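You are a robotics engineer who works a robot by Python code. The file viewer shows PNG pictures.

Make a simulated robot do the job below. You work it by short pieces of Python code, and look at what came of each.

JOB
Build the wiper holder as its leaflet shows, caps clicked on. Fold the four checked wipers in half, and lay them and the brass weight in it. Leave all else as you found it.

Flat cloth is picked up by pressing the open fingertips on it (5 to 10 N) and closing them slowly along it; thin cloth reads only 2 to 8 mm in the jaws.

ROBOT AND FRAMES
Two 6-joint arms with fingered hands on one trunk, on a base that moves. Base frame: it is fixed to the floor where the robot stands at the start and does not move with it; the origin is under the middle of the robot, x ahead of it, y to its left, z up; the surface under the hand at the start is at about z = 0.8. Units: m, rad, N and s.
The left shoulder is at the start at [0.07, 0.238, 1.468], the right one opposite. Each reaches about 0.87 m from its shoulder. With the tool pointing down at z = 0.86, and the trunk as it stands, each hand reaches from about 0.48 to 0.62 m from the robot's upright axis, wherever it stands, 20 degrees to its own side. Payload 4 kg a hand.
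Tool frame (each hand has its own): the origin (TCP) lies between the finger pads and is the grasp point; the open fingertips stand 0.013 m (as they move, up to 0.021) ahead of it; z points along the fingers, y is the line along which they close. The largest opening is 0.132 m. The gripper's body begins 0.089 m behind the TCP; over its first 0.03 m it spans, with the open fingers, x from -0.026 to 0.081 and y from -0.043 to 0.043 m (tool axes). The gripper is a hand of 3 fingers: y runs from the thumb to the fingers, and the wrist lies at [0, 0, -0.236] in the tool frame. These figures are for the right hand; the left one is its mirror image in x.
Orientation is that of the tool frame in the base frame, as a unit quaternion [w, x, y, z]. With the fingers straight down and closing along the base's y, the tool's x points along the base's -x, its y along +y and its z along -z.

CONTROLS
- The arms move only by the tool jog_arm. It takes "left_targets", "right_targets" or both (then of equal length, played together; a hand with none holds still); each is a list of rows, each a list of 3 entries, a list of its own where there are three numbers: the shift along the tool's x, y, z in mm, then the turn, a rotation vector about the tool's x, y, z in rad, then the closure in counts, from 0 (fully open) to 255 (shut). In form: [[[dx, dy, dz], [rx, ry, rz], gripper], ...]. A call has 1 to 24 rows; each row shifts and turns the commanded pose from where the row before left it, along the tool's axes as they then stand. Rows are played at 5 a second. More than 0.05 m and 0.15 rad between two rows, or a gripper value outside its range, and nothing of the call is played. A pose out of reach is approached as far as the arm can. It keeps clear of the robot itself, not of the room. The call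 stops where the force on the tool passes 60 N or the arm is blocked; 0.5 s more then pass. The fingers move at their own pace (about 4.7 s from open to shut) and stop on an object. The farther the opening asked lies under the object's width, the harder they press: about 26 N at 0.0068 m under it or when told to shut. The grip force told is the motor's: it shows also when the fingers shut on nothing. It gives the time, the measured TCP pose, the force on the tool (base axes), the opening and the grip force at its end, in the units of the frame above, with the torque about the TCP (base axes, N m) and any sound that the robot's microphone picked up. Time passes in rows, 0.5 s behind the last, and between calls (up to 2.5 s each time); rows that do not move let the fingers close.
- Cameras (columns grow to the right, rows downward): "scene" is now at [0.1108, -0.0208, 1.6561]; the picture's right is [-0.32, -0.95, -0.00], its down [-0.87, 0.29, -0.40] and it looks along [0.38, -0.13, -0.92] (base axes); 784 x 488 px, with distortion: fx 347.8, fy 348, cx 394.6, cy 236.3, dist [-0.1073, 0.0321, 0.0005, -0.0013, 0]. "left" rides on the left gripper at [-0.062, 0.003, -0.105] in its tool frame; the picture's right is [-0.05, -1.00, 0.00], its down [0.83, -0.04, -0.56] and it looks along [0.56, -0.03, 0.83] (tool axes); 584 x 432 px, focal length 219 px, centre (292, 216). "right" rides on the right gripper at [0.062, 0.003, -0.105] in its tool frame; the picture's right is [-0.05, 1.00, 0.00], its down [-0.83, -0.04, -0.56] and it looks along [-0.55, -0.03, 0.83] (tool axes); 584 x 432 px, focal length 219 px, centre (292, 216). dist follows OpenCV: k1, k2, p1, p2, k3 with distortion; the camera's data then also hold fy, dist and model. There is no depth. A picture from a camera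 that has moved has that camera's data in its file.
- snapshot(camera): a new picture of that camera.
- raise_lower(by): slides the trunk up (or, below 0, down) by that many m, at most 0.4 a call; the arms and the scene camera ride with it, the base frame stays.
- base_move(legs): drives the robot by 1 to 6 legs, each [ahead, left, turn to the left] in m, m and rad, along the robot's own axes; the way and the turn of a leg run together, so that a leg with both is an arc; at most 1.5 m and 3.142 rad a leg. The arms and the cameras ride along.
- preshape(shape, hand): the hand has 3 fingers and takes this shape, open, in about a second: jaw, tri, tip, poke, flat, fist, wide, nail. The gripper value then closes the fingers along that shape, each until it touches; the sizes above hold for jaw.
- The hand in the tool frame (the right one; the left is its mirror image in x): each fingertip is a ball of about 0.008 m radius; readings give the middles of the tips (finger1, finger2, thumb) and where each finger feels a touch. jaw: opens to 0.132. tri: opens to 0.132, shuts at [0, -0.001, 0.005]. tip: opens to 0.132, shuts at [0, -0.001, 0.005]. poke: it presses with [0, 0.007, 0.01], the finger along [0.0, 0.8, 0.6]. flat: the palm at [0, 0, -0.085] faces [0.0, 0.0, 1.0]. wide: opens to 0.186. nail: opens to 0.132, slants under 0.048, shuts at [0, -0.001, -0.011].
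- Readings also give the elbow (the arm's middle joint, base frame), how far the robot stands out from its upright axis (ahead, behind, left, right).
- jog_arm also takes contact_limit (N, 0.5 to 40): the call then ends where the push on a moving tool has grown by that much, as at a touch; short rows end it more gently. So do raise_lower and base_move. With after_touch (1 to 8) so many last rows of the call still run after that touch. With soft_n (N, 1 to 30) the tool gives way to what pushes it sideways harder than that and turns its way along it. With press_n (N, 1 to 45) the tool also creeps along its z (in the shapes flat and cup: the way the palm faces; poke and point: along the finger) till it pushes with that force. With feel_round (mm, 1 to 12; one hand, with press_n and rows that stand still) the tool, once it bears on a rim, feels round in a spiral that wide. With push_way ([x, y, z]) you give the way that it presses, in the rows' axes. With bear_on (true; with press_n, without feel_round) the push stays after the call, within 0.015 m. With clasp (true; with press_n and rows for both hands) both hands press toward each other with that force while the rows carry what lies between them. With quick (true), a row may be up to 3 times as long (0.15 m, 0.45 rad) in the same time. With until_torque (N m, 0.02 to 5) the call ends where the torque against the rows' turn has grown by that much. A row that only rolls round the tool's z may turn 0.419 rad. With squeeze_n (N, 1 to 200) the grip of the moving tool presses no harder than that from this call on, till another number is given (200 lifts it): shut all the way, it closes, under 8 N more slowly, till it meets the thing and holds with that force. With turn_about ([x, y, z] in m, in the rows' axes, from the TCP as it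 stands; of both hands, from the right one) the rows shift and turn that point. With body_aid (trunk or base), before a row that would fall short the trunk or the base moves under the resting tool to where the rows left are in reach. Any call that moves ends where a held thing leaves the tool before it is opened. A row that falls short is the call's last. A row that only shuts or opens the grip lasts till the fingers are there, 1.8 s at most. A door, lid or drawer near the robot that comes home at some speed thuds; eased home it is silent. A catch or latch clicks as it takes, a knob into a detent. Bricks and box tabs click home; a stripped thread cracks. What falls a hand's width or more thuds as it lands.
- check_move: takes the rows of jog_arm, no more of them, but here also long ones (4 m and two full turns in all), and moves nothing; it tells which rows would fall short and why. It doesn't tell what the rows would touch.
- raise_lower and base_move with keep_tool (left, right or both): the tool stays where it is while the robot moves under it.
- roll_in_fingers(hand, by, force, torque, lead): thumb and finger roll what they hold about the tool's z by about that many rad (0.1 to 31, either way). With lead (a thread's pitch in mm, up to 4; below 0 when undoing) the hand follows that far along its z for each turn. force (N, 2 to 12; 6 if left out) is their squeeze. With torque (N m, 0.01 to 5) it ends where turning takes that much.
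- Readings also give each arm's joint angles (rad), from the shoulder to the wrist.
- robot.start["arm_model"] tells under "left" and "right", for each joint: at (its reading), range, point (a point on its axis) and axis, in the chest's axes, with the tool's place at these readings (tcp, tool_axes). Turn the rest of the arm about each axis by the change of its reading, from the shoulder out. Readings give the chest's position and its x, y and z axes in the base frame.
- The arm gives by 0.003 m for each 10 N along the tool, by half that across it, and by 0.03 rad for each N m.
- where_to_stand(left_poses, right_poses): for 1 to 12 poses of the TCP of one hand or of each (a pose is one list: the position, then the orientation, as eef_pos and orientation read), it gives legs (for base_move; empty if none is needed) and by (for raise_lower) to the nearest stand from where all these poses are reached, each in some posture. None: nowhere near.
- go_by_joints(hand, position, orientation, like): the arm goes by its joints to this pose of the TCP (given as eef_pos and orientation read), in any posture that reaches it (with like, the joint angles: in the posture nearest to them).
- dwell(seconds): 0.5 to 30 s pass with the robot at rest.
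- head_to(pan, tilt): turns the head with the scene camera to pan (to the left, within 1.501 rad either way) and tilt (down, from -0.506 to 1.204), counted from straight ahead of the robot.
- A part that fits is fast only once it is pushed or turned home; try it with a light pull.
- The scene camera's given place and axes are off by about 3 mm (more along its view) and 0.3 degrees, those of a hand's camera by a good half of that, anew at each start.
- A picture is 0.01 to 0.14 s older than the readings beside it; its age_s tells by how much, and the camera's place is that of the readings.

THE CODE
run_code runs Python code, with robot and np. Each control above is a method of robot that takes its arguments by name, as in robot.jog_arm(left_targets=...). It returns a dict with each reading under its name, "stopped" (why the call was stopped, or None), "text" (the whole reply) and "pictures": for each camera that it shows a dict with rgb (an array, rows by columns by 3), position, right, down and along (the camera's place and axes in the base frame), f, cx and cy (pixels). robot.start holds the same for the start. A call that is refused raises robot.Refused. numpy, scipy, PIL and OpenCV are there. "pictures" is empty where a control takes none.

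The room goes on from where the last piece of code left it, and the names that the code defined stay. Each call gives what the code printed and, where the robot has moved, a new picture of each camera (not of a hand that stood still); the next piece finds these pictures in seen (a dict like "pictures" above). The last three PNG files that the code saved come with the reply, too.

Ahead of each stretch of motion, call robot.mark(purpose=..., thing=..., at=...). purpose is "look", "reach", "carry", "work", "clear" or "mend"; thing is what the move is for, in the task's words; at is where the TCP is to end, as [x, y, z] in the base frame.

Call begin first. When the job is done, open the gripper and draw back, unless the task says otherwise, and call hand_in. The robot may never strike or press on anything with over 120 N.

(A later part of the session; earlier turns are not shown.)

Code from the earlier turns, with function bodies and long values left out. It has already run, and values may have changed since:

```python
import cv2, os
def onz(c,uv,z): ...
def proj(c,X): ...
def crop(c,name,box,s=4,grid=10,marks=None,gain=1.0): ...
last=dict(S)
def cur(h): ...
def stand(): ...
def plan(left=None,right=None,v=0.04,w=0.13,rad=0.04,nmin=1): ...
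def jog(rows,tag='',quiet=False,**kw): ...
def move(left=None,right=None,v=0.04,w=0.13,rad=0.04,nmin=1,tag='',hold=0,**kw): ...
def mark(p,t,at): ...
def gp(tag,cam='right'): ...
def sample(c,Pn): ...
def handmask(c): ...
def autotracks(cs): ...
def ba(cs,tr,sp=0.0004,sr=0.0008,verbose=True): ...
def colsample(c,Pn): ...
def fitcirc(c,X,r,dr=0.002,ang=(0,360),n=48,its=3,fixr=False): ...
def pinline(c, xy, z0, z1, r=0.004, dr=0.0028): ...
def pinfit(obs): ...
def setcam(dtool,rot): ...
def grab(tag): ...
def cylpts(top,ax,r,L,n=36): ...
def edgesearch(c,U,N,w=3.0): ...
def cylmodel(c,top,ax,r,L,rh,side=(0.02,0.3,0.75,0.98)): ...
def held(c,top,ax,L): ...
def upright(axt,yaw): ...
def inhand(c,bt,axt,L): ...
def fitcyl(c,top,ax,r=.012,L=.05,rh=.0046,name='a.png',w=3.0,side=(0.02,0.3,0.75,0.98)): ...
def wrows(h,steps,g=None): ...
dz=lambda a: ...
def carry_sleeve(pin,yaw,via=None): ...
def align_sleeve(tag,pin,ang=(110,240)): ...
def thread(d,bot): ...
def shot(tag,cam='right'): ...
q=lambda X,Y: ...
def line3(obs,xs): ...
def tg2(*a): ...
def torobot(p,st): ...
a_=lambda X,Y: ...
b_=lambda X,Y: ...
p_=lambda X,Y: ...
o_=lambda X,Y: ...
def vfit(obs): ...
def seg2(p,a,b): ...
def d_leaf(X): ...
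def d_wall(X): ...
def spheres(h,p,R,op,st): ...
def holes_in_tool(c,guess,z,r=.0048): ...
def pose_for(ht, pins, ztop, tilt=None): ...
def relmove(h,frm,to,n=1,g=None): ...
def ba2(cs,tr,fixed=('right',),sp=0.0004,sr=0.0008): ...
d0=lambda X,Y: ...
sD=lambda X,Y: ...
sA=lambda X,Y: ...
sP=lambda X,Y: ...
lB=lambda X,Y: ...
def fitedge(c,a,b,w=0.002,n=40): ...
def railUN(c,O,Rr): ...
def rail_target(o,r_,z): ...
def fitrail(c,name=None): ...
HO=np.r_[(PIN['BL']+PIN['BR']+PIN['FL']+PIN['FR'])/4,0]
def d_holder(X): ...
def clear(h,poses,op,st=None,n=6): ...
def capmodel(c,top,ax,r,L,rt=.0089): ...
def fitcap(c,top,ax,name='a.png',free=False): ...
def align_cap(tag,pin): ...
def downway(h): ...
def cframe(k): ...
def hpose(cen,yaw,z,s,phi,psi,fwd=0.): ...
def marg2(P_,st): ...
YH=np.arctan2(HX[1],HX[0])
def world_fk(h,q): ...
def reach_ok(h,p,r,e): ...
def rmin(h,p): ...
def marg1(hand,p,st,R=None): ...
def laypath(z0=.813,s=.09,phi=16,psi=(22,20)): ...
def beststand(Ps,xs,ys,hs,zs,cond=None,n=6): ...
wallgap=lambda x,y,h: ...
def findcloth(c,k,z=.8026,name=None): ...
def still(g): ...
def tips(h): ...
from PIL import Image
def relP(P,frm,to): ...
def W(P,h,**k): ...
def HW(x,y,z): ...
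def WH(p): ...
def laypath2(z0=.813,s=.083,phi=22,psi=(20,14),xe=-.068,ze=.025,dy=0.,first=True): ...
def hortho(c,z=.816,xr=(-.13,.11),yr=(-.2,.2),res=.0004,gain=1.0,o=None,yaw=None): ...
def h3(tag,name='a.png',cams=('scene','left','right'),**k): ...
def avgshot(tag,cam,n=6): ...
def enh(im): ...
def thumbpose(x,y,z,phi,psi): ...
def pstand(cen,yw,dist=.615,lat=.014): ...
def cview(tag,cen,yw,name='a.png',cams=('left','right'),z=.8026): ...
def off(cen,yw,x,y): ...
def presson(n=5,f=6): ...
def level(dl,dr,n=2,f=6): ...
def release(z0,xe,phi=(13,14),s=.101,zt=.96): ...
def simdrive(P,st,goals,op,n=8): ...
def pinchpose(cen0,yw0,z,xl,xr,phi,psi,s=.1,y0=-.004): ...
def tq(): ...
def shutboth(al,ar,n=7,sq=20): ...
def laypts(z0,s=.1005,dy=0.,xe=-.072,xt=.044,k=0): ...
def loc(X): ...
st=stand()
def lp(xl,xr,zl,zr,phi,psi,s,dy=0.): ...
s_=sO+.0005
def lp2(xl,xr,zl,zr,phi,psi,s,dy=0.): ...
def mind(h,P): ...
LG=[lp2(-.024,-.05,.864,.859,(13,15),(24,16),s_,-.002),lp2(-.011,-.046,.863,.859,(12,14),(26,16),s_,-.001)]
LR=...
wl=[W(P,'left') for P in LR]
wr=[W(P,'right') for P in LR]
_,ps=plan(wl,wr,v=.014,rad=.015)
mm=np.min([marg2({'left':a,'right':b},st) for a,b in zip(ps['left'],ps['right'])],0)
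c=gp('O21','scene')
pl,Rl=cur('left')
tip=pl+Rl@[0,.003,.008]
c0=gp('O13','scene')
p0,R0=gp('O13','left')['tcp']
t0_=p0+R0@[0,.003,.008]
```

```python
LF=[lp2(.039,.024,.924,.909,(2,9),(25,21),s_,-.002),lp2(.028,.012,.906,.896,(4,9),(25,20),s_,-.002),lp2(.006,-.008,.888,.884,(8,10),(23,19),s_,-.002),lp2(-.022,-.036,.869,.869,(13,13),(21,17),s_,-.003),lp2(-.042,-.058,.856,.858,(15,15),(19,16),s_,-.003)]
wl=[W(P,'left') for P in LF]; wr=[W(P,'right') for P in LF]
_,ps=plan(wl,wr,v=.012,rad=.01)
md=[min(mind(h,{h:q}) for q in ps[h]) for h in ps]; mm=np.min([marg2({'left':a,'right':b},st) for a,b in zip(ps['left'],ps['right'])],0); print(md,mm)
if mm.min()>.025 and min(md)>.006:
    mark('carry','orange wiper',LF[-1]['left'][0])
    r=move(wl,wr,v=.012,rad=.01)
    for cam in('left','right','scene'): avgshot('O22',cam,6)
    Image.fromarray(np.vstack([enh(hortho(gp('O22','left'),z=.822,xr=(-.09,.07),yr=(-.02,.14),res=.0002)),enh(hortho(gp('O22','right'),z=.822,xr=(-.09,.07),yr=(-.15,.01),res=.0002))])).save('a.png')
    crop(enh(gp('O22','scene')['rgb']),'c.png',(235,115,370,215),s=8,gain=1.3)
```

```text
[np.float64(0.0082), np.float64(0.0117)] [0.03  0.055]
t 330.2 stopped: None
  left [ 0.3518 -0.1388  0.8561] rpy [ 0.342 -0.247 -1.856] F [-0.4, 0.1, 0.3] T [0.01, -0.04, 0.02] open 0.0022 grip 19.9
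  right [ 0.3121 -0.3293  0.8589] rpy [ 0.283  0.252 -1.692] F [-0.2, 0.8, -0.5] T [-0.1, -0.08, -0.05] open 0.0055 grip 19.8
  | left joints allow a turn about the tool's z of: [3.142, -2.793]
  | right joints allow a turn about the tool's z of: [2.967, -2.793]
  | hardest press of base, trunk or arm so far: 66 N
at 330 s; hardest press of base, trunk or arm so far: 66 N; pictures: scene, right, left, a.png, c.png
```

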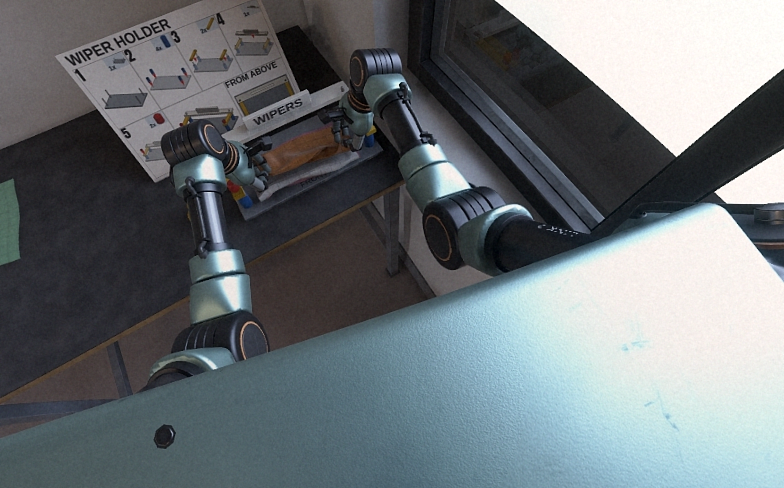

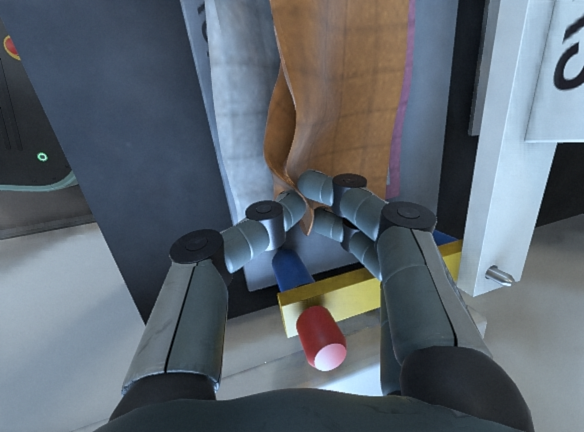

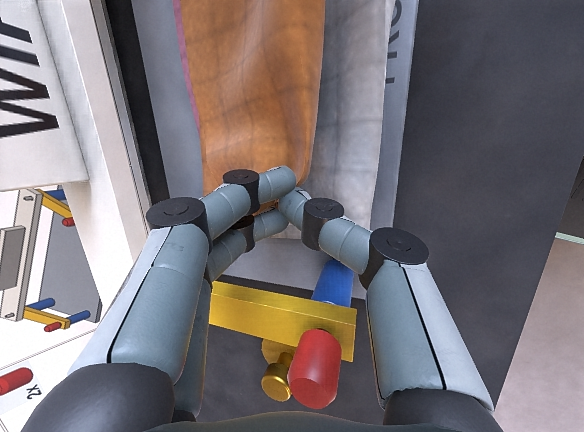

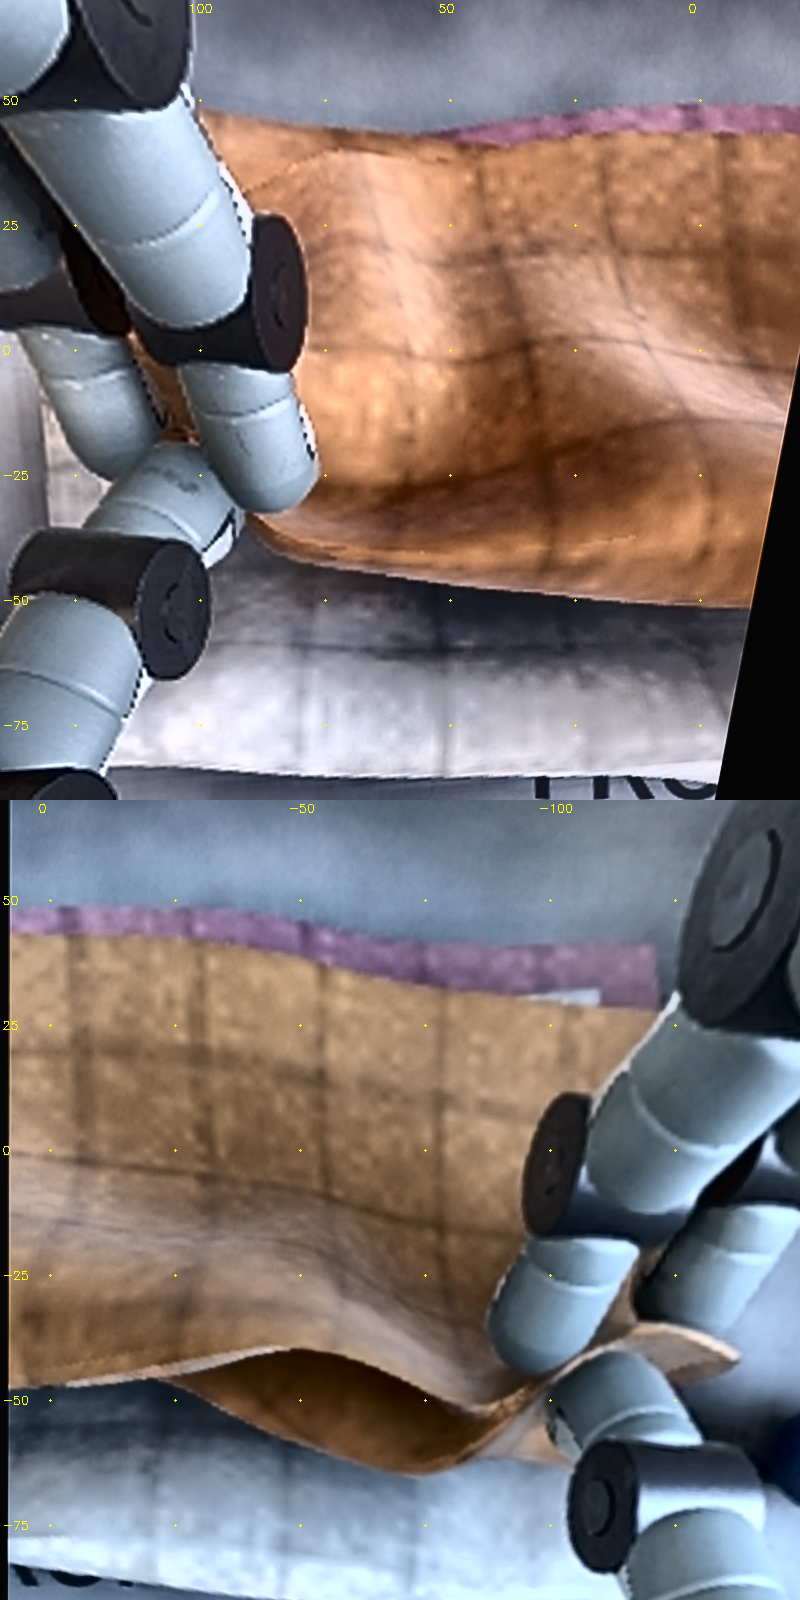

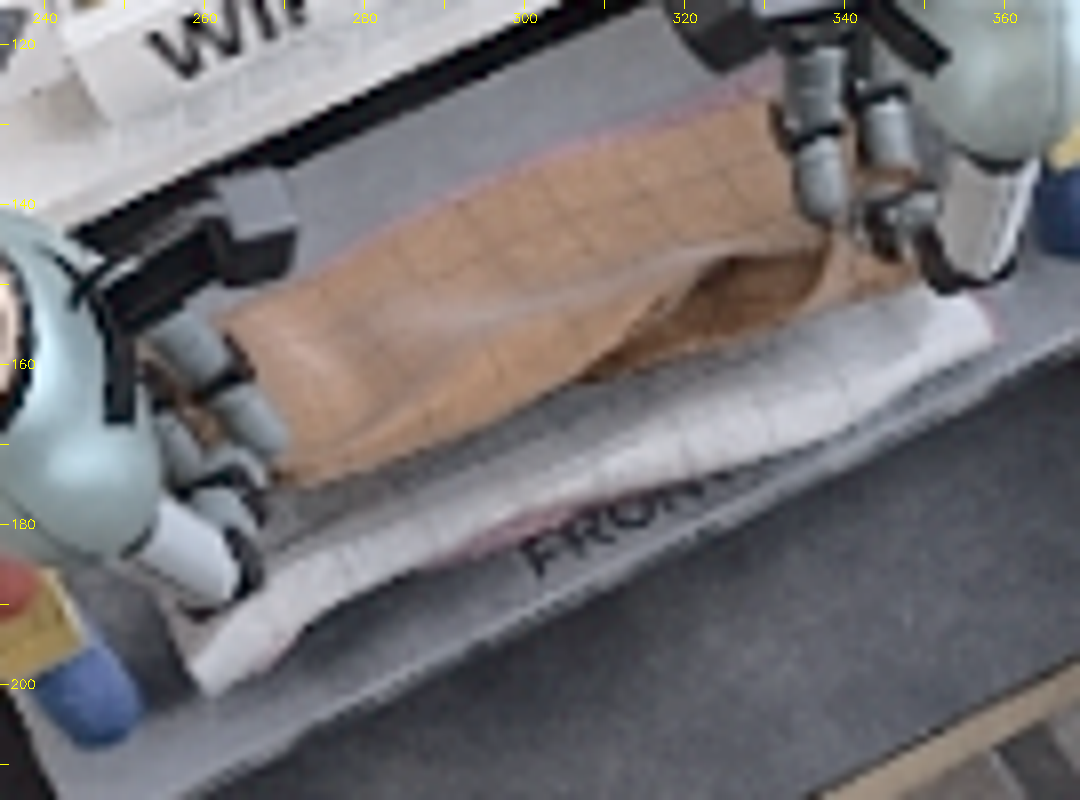

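```python
U1=lp2(-.054,-.068,.868,.868,(14,13),(11,10),.0975,-.003); U2=hpose(HO,YH,.91,.099,(13,11),8,-.058); U3=hpose(HO,YH,.965,.1,(11,10),7,-.04)
wl=[W(U1,'left',g=170,v=.008),W(U2,'left',v=.02),W(U3,'left',v=.03)]; wr=[W(U1,'right',g=170,v=.008),W(U2,'right',v=.02),W(U3,'right',v=.03)]
rows,ps=plan(wl,wr,rad=.012)
mm=np.min([marg2({'left':a,'right':b},st) for a,b in zip(ps['left'],ps['right'])],0); print(mm)
for h in ps: clear(h,[cur(h)]+ps[h],0.044,st,n=2)
if mm.min()>.025:
    mark('clear','orange wiper',U3['right'][0])
    r=jog({h:[still(170)]+x for h,x in rows.items()})
    for cam in('left','right','scene'): avgshot('O23',cam,4)
    h3('O23',res=.0005,z=.822)
    crop(enh(gp('O23','scene')['rgb']),'c.png',(225,105,380,215),s=7,gain=1.3)
```

```text
[0.036 0.058]
[(0.0262, ('holder', 'dip'), 0), (0.0283, ('holder', 'mid'), 0)]
[(0.0166, ('holder', 'dip'), 0), (0.0208, ('holder', 'mid'), 0)]
t 333.2 stopped: None
  left [ 0.354  -0.1322  0.9653] rpy [ 0.126 -0.186 -1.716] F [-0.3, -0.2, -0.1] T [0.02, -0.04, 0.03] open 0.0442 grip 0.2
  right [ 0.332  -0.3312  0.9652] rpy [ 0.13   0.175 -1.665] F [-0.3, 0.8, -0.5] T [-0.11, -0.08, -0.03] open 0.0435 grip 0.1
  | left joints allow a turn about the tool's z of: [3.316, -2.618]
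  | right joints allow a turn about the tool's z of: [2.967, -2.967]
  | hardest press of base, trunk or arm so far: 66 N
at 333 s; hardest press of base, trunk or arm so far: 66 N; pictures: scene, right, left, a.png, c.png
```

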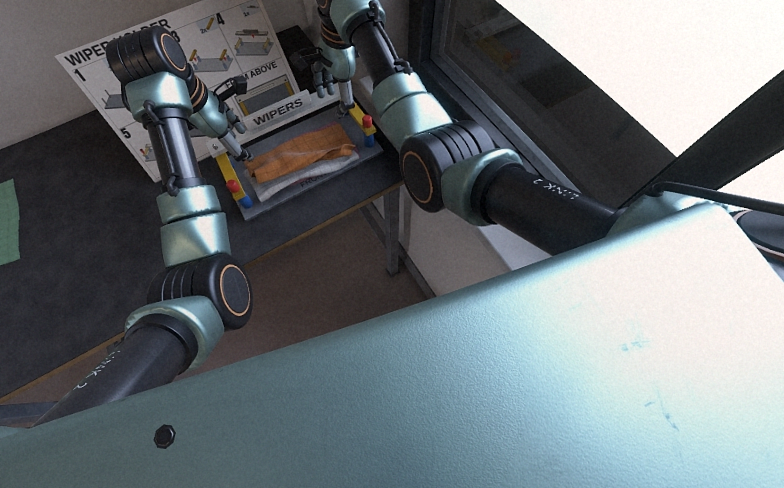

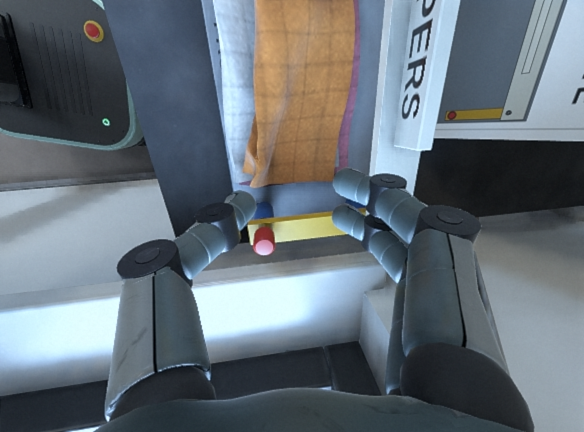

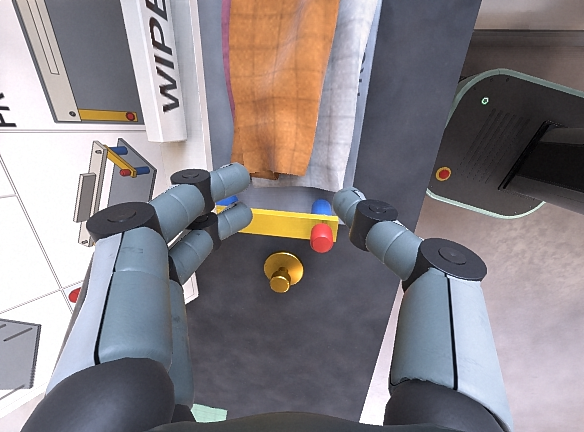

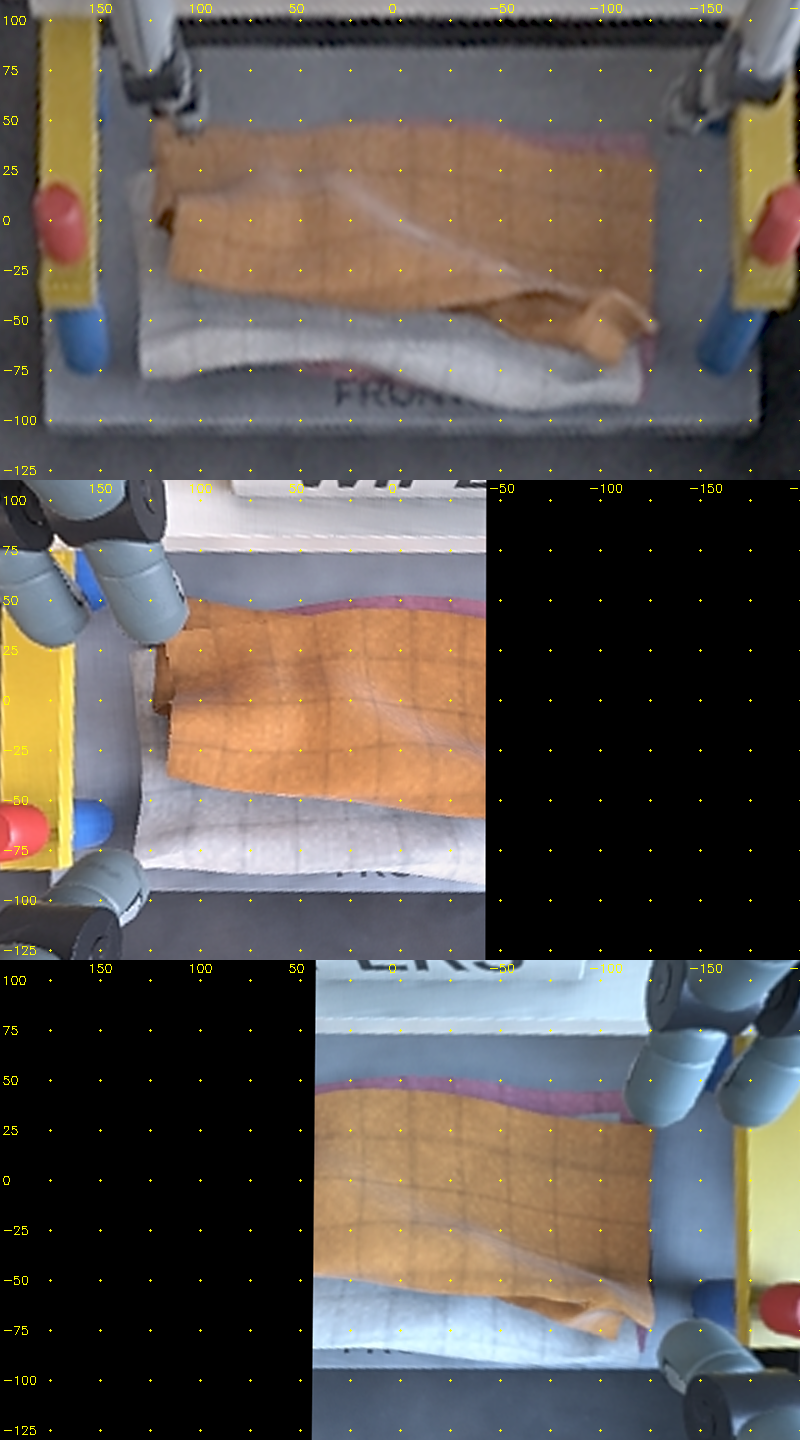

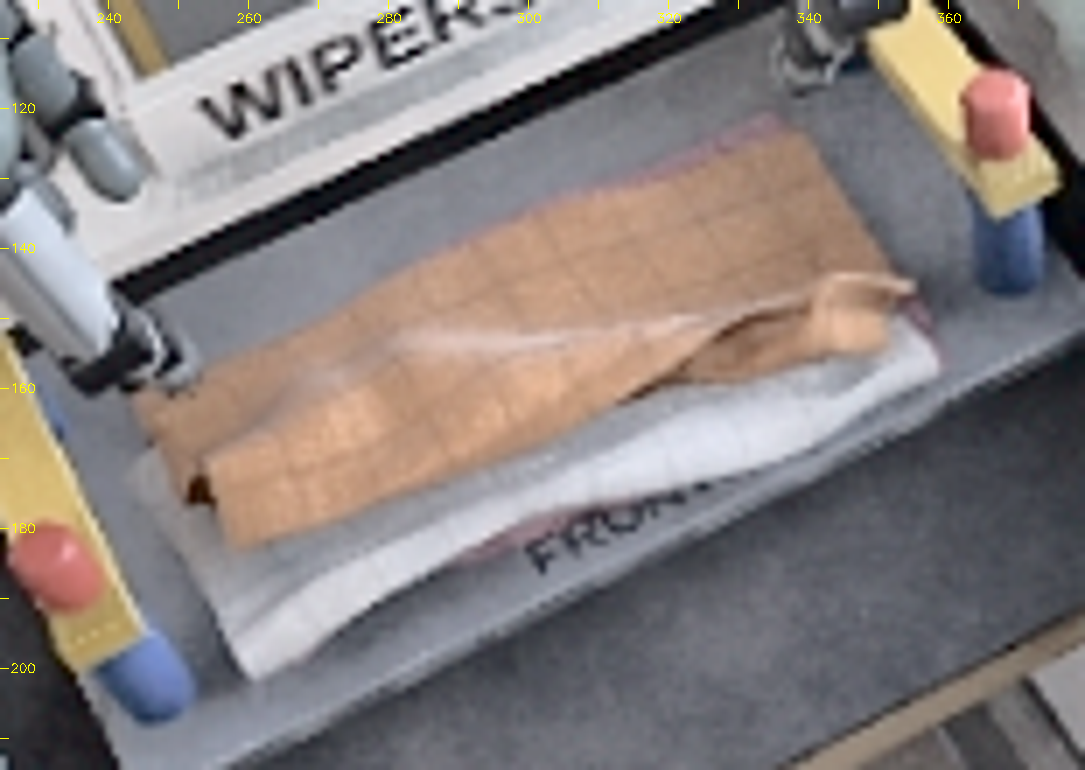

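```python
for cam in('left','right','scene'): avgshot('O24',cam,8)
cs,cl,cr=[gp('O24',k) for k in('scene','left','right')]
ims=[]
for z in(.825,.835,.845):
    ims.append(np.hstack([enh(hortho(c,z=z,xr=(-.095,.06),yr=(.03,.145),res=.00033)) for c in(cl,cs)]+[enh(hortho(c,z=z,xr=(-.095,.06),yr=(-.145,-.03),res=.00033)) for c in(cr,cs)]))
Image.fromarray(np.vstack(ims)).save('a.png')
print(WH(np.array(cl['position'])),WH(np.array(cr['position'])),WH(np.array(cs['position'])))
```

```text
[-0.0507  0.0606  1.079 ] [-0.0498 -0.0562  1.0787] [-0.5615  0.0736  1.4981]
at 333 s; hardest press of base, trunk or arm so far: 66 N; pictures: a.png
```

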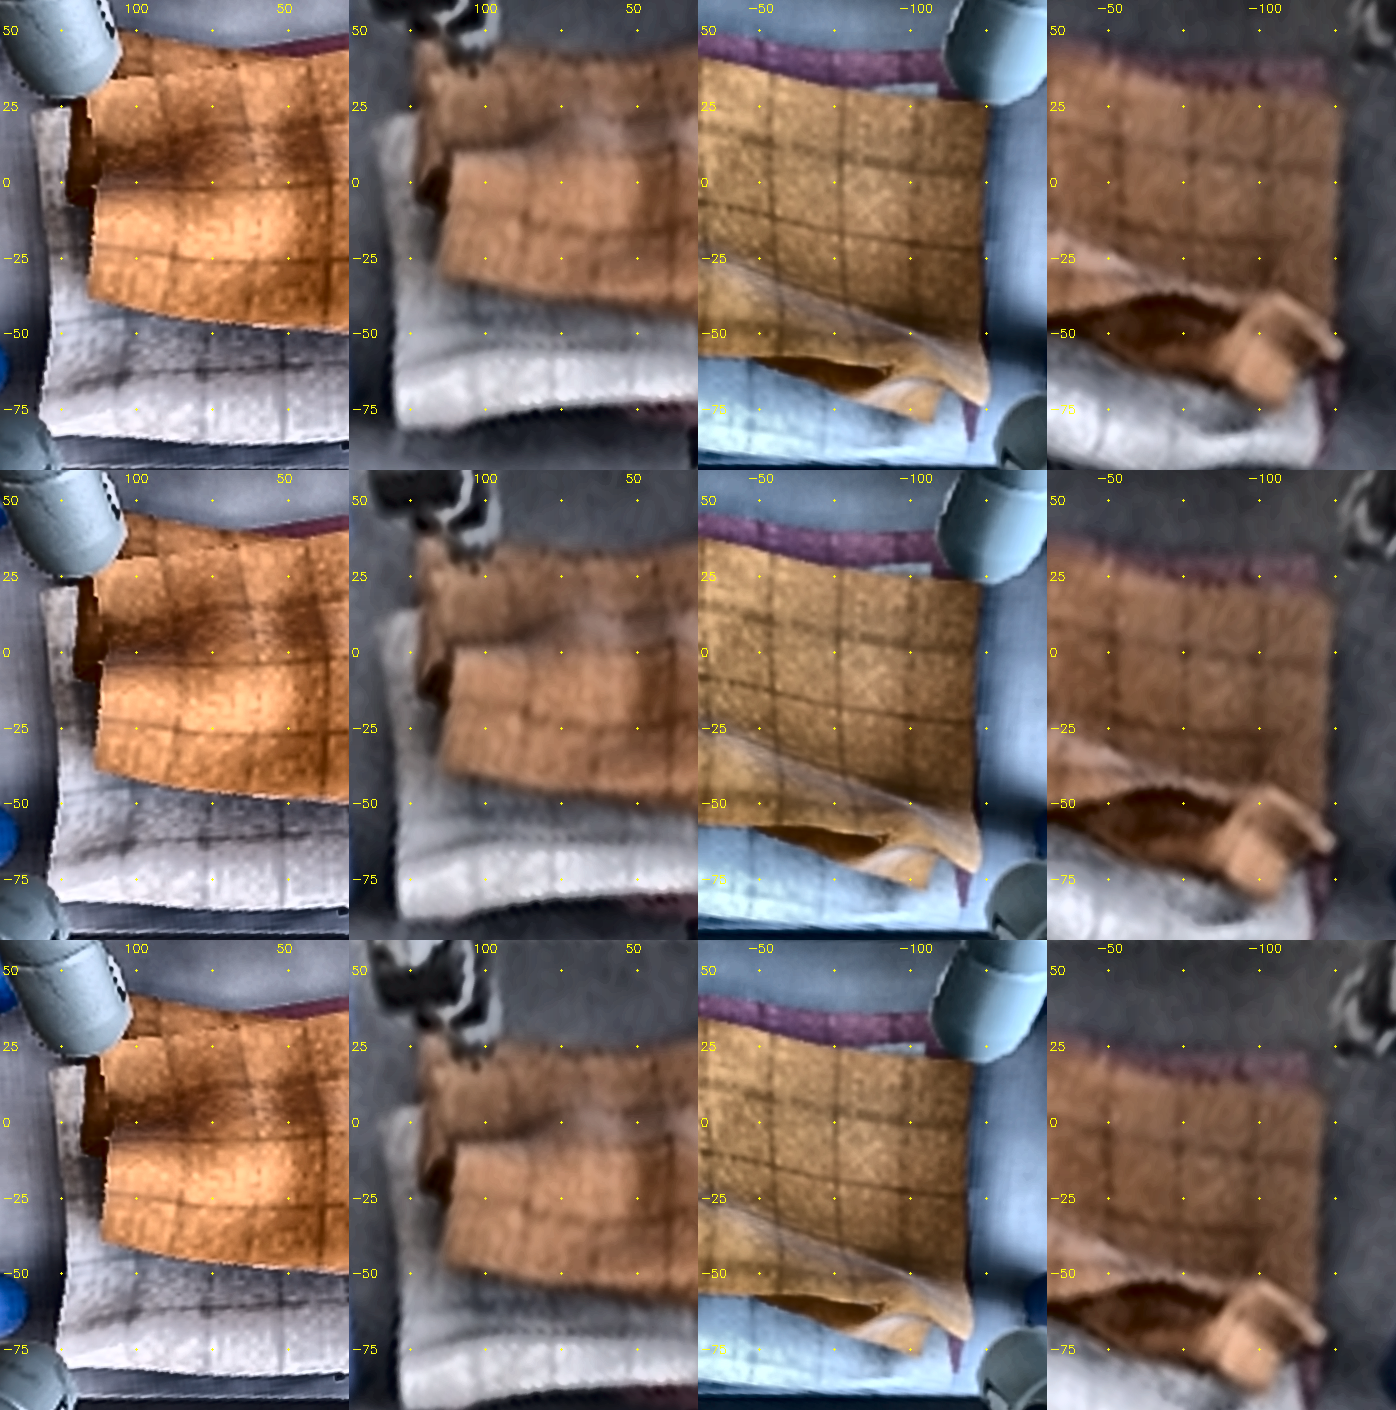

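```python
st=stand()
def one(h,x,y,z,phi,psi,dyaw=0.):
    R=hpose(HO,YH+dyaw,z,0,phi,psi)[h][1]; return HW(x,y,z),R
Q0={'left':one('left',-.035,.092,.875,8,4),'right':one('right',-.058,-.097,.88,8,3)}
Q1={'left':one('left',-.035,.092,.8385,8,4),'right':one('right',-.060,-.097,.845,8,3)}
print(marg2(Q0,st),marg2(Q1,st))
wl=[W(Q0,'left',g=208,v=.03),W(Q1,'left',v=.012)]; wr=[W(Q0,'right',g=208,v=.03),W(Q1,'right',v=.012)]
_,ps=plan(wl,wr,rad=.015)
for h in ps: clear(h,ps[h],0.03,st,n=2)
mm=np.min([marg2({'left':a,'right':b},st) for a,b in zip(ps['left'],ps['right'])],0); print(mm)
if mm.min()>.025:
    mark('mend','orange wiper',Q1['left'][0])
    r=move(wl,wr,rad=.015)
    for cam in('left','right','scene'): avgshot('O25',cam,3)
    Image.fromarray(np.hstack([cv2.resize(enh(gp('O25',k)['rgb'])[60:280,190:410],None,fx=3.3,fy=3.3,interpolation=cv2.INTER_CUBIC) for k in('left','right')])).save('a.png')
```

```text
[0.102, 0.07] [0.109, 0.039]
[(0.0241, ('holder', 'mid'), 7), (0.0241, ('holder', 'pip'), 7)]
[(0.0196, ('holder', 'mid'), 7), (0.0222, ('holder', 'dip'), 7)]
[0.097 0.039]
t 335.3 stopped: None
  left [ 0.3586 -0.1427  0.8387] rpy [ 0.066 -0.146 -1.699] F [-0.6, 0.2, 1.9] T [0.01, -0.1, 0.04] open 0.0232 grip 0.0
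  right [ 0.3109 -0.3265  0.8448] rpy [ 0.049  0.139 -1.682] F [-0.2, 0.7, -0.3] T [-0.1, -0.05, -0.01] open 0.0248 grip 0.0
  | left joints allow a turn about the tool's z of: [3.316, -2.618]
  | right joints allow a turn about the tool's z of: [2.967, -2.793]
  | hardest press of base, trunk or arm so far: 66 N
at 335 s; hardest press of base, trunk or arm so far: 66 N; pictures: scene, right, left, a.png
```

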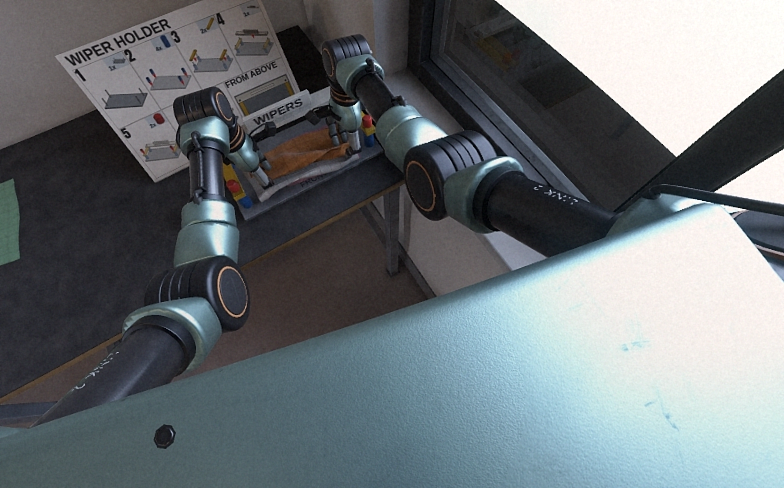

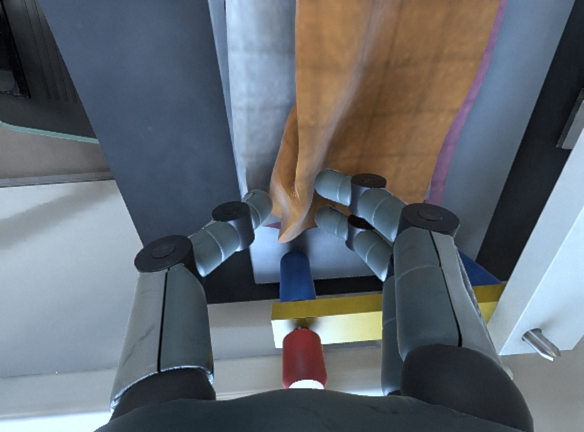

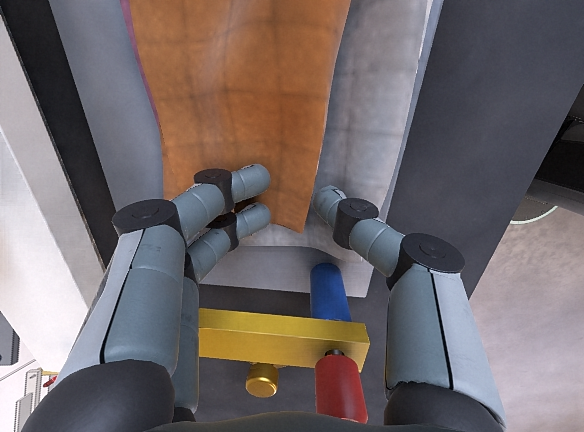

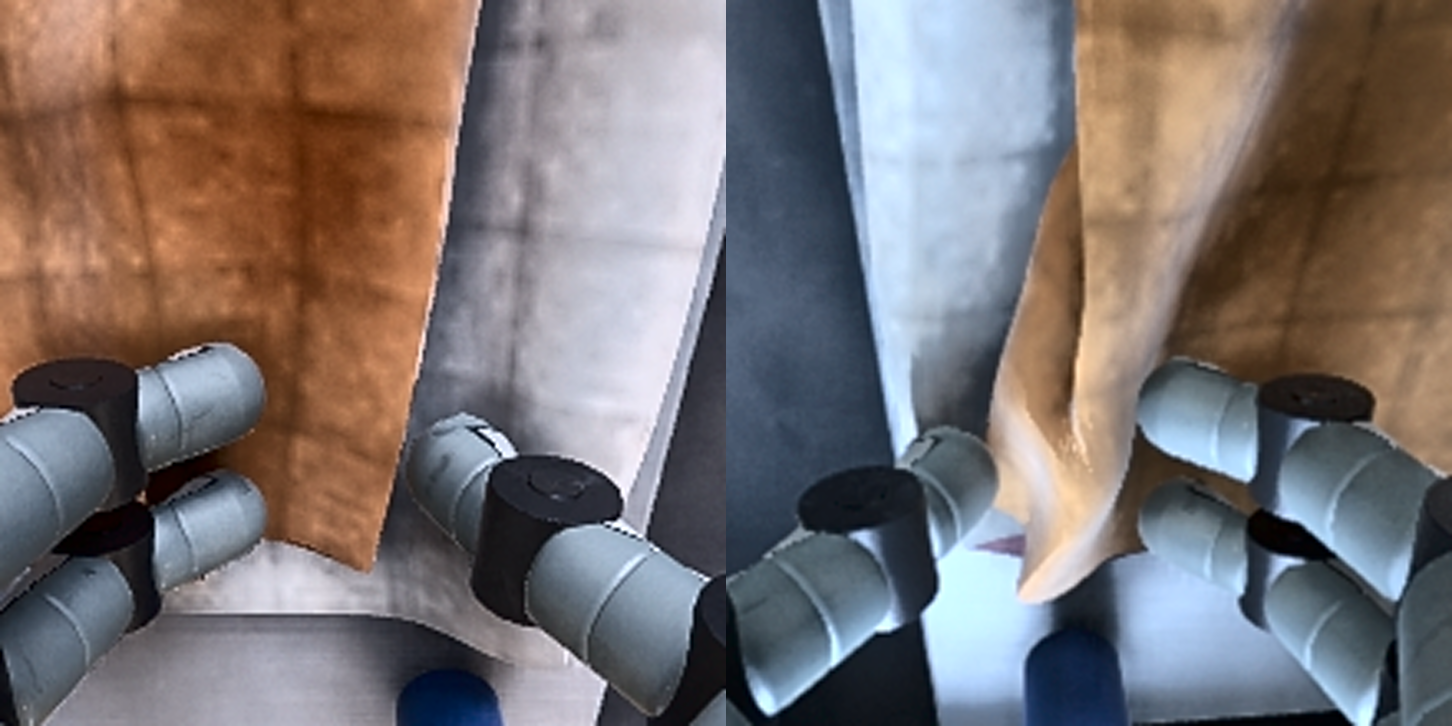

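```python
r=jog({'left':wrows('left',[[0,0,.0022]])+[still(255)]*3,'right':[still(208)]+[still(255)]*3},squeeze_n=14)
print(last['left_fingertips'],last['right_fingertips'])
for cam in('left','right','scene'): avgshot('O26',cam,3)
Image.fromarray(np.hstack([cv2.resize(enh(gp('O26',k)['rgb'])[60:280,190:410],None,fx=3.3,fy=3.3,interpolation=cv2.INTER_CUBIC) for k in('left','right')])).save('a.png')
```

```text
t 338.6 stopped: None
  left [ 0.3583 -0.143   0.8404] rpy [ 0.065 -0.148 -1.699] F [-0.3, -0.3, 0.7] T [0.01, -0.04, 0.02] open 0.0 grip 13.9
  right [ 0.3104 -0.3268  0.8445] rpy [ 0.049  0.139 -1.682] F [0.0, 1.2, -0.1] T [-0.1, -0.08, -0.01] open 0.0 grip 14.1
  | left joints allow a turn about the tool's z of: [3.316, -2.618]
  | right joints allow a turn about the tool's z of: [2.967, -2.793]
  | hardest press of base, trunk or arm so far: 66 N
[[-0.0118, 0.0028, 0.0055], [0.0122, 0.0001, 0.0058], [-0.0003, -0.0006, 0.0043]] [[0.0119, 0.0056, 0.0071], [-0.013, 0.0056, 0.0056], [0.0, -0.0075, 0.0051]]
at 339 s; hardest press of base, trunk or arm so far: 66 N; pictures: scene, right, left, a.png
```

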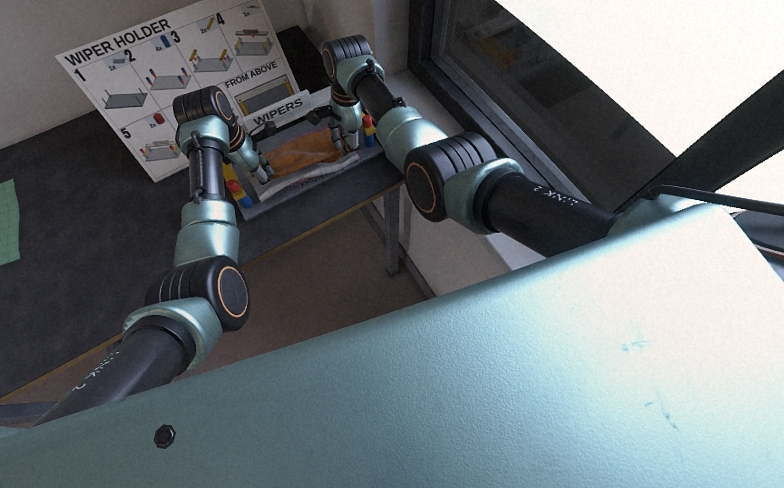

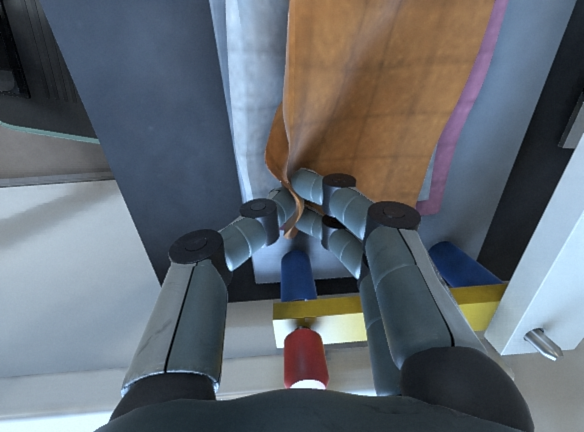

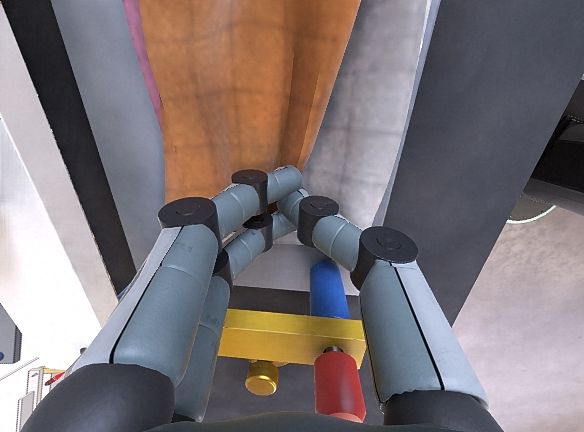

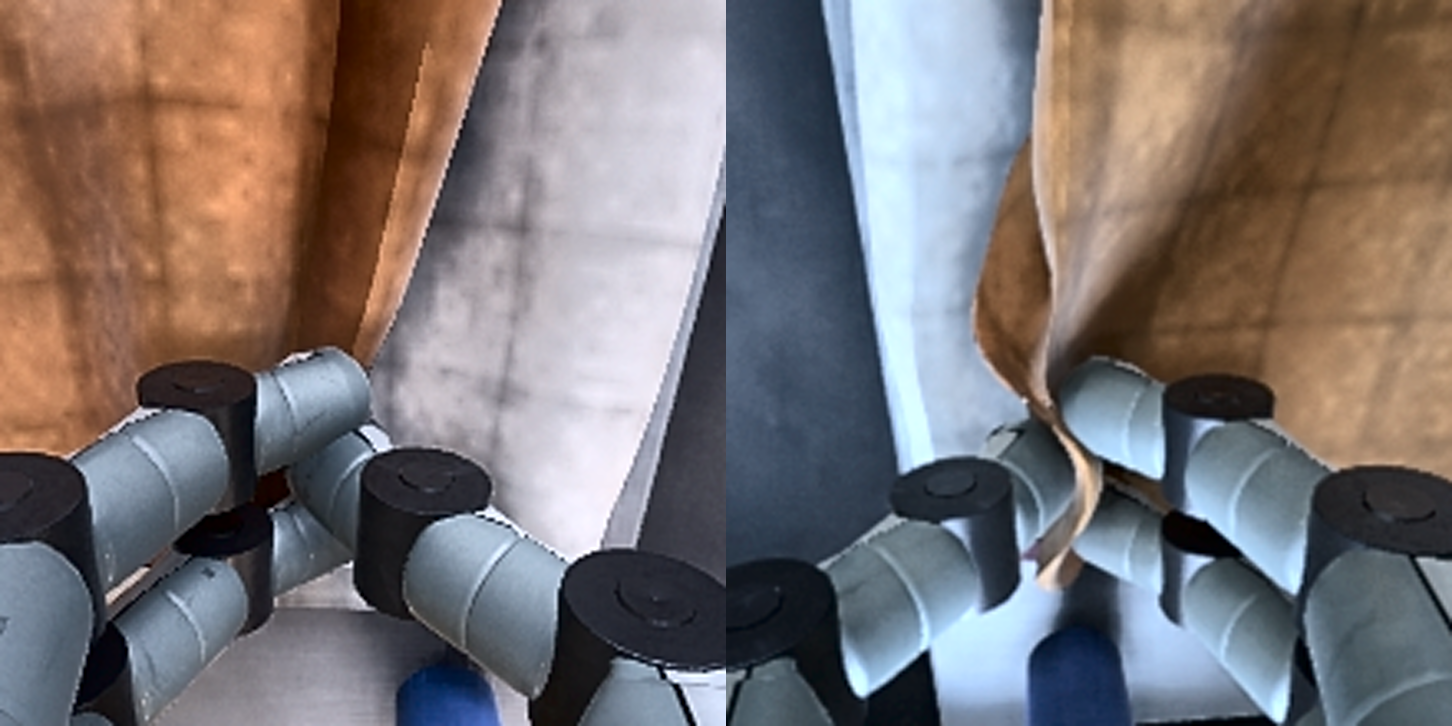

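```python
s2=np.linalg.norm(cur('left')[0]-cur('right')[0])/2; print(s2)
R1=lp2(-.026,-.048,.87,.872,(8,8),(8,8),s2,-.003)
print(marg2(R1,st))
r=move([W(R1,'left')],[W(R1,'right')],v=.011)
for cam in('left','right','scene'): avgshot('O27',cam,3)
crop(enh(gp('O27','scene')['rgb']),'c.png',(225,105,380,215),s=7,gain=1.3)
```

```text
0.09499165752843772
[0.1, 0.052]
t 339.9 stopped: None
  left [ 0.3673 -0.1434  0.8703] rpy [ 0.141 -0.132 -1.819] F [-0.3, -0.3, 0.1] T [0.03, -0.04, 0.03] open 0.0 grip 14.1
  right [ 0.323  -0.3285  0.8724] rpy [ 0.142  0.138 -1.784] F [-0.1, 0.8, -0.6] T [-0.11, -0.06, -0.02] open 0.0 grip 14.1
  | left joints allow a turn about the tool's z of: [3.142, -2.793]
  | right joints allow a turn about the tool's z of: [2.967, -2.967]
  | hardest press of base, trunk or arm so far: 66 N
at 340 s; hardest press of base, trunk or arm so far: 66 N; pictures: scene, right, left, c.png
```

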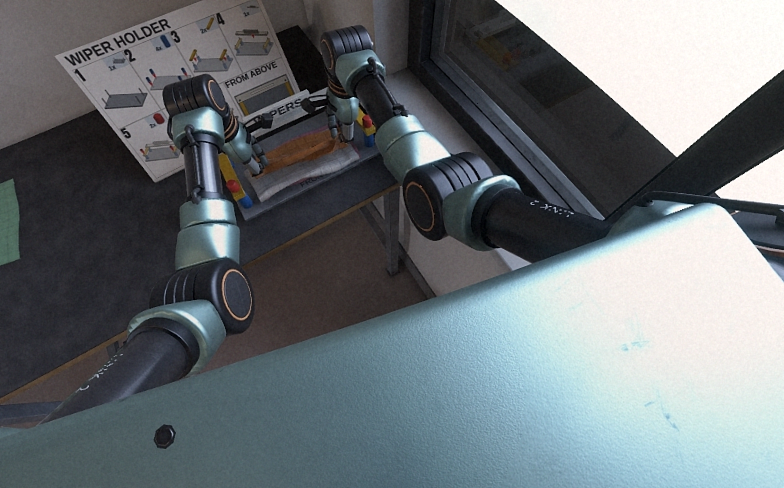

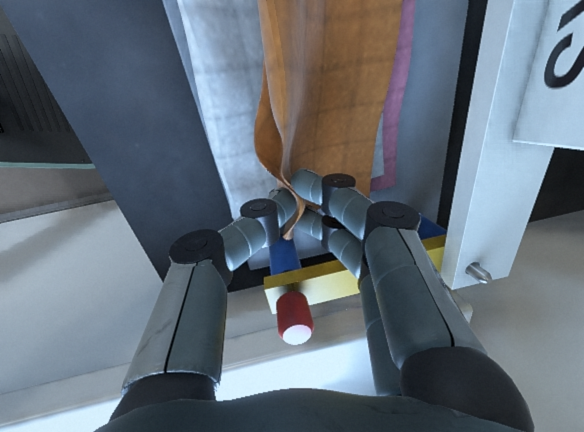

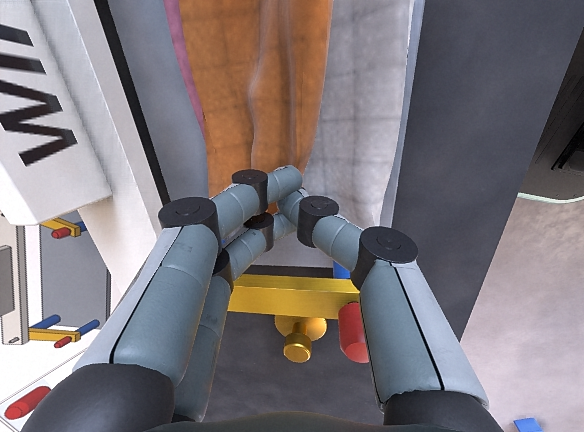

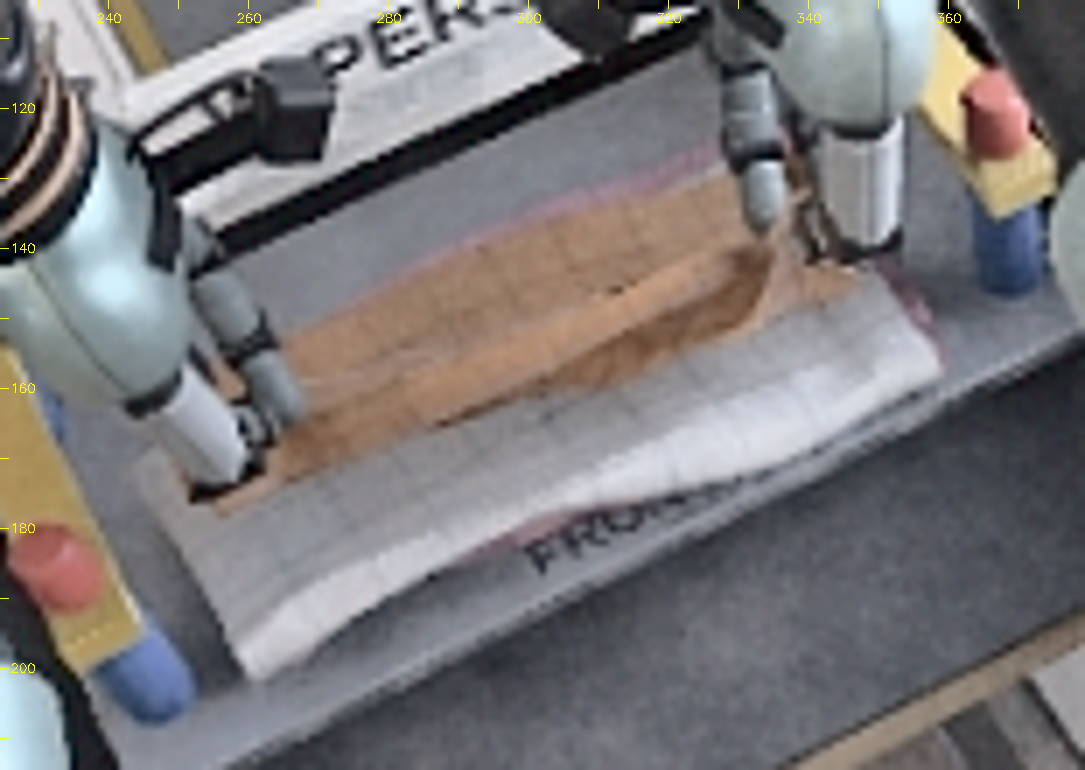

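```python
cs,cl,cr=[avgshot('O28',k,8) for k in('scene','left','right')]
for z in(.835,.845,.855): print(WH(onz(cs,(256,178),z)).round(3),np.round(proj(cl,onz(cs,(256,178),z))))
pl,Rl=cur('left'); tip=pl+Rl@[0,.0,.011]; print(WH(tip),proj(cs,tip))
crop(enh(cl['rgb']),'b.png',(180,0,400,270),s=4,gain=1.2)
crop(enh(cs['rgb']),'c.png',(235,140,305,200),s=14,gain=1.3,marks=[proj(cs,tip)])
```

```text
[-0.023  0.113  0.835] [298. 213.]
[-0.031  0.113  0.845] [308. 218.]
[-0.039  0.112  0.855] [319. 224.]
[-0.0245  0.0896  0.8595] [262.1206 167.689 ]
at 340 s; hardest press of base, trunk or arm so far: 66 N; pictures: b.png, c.png
```

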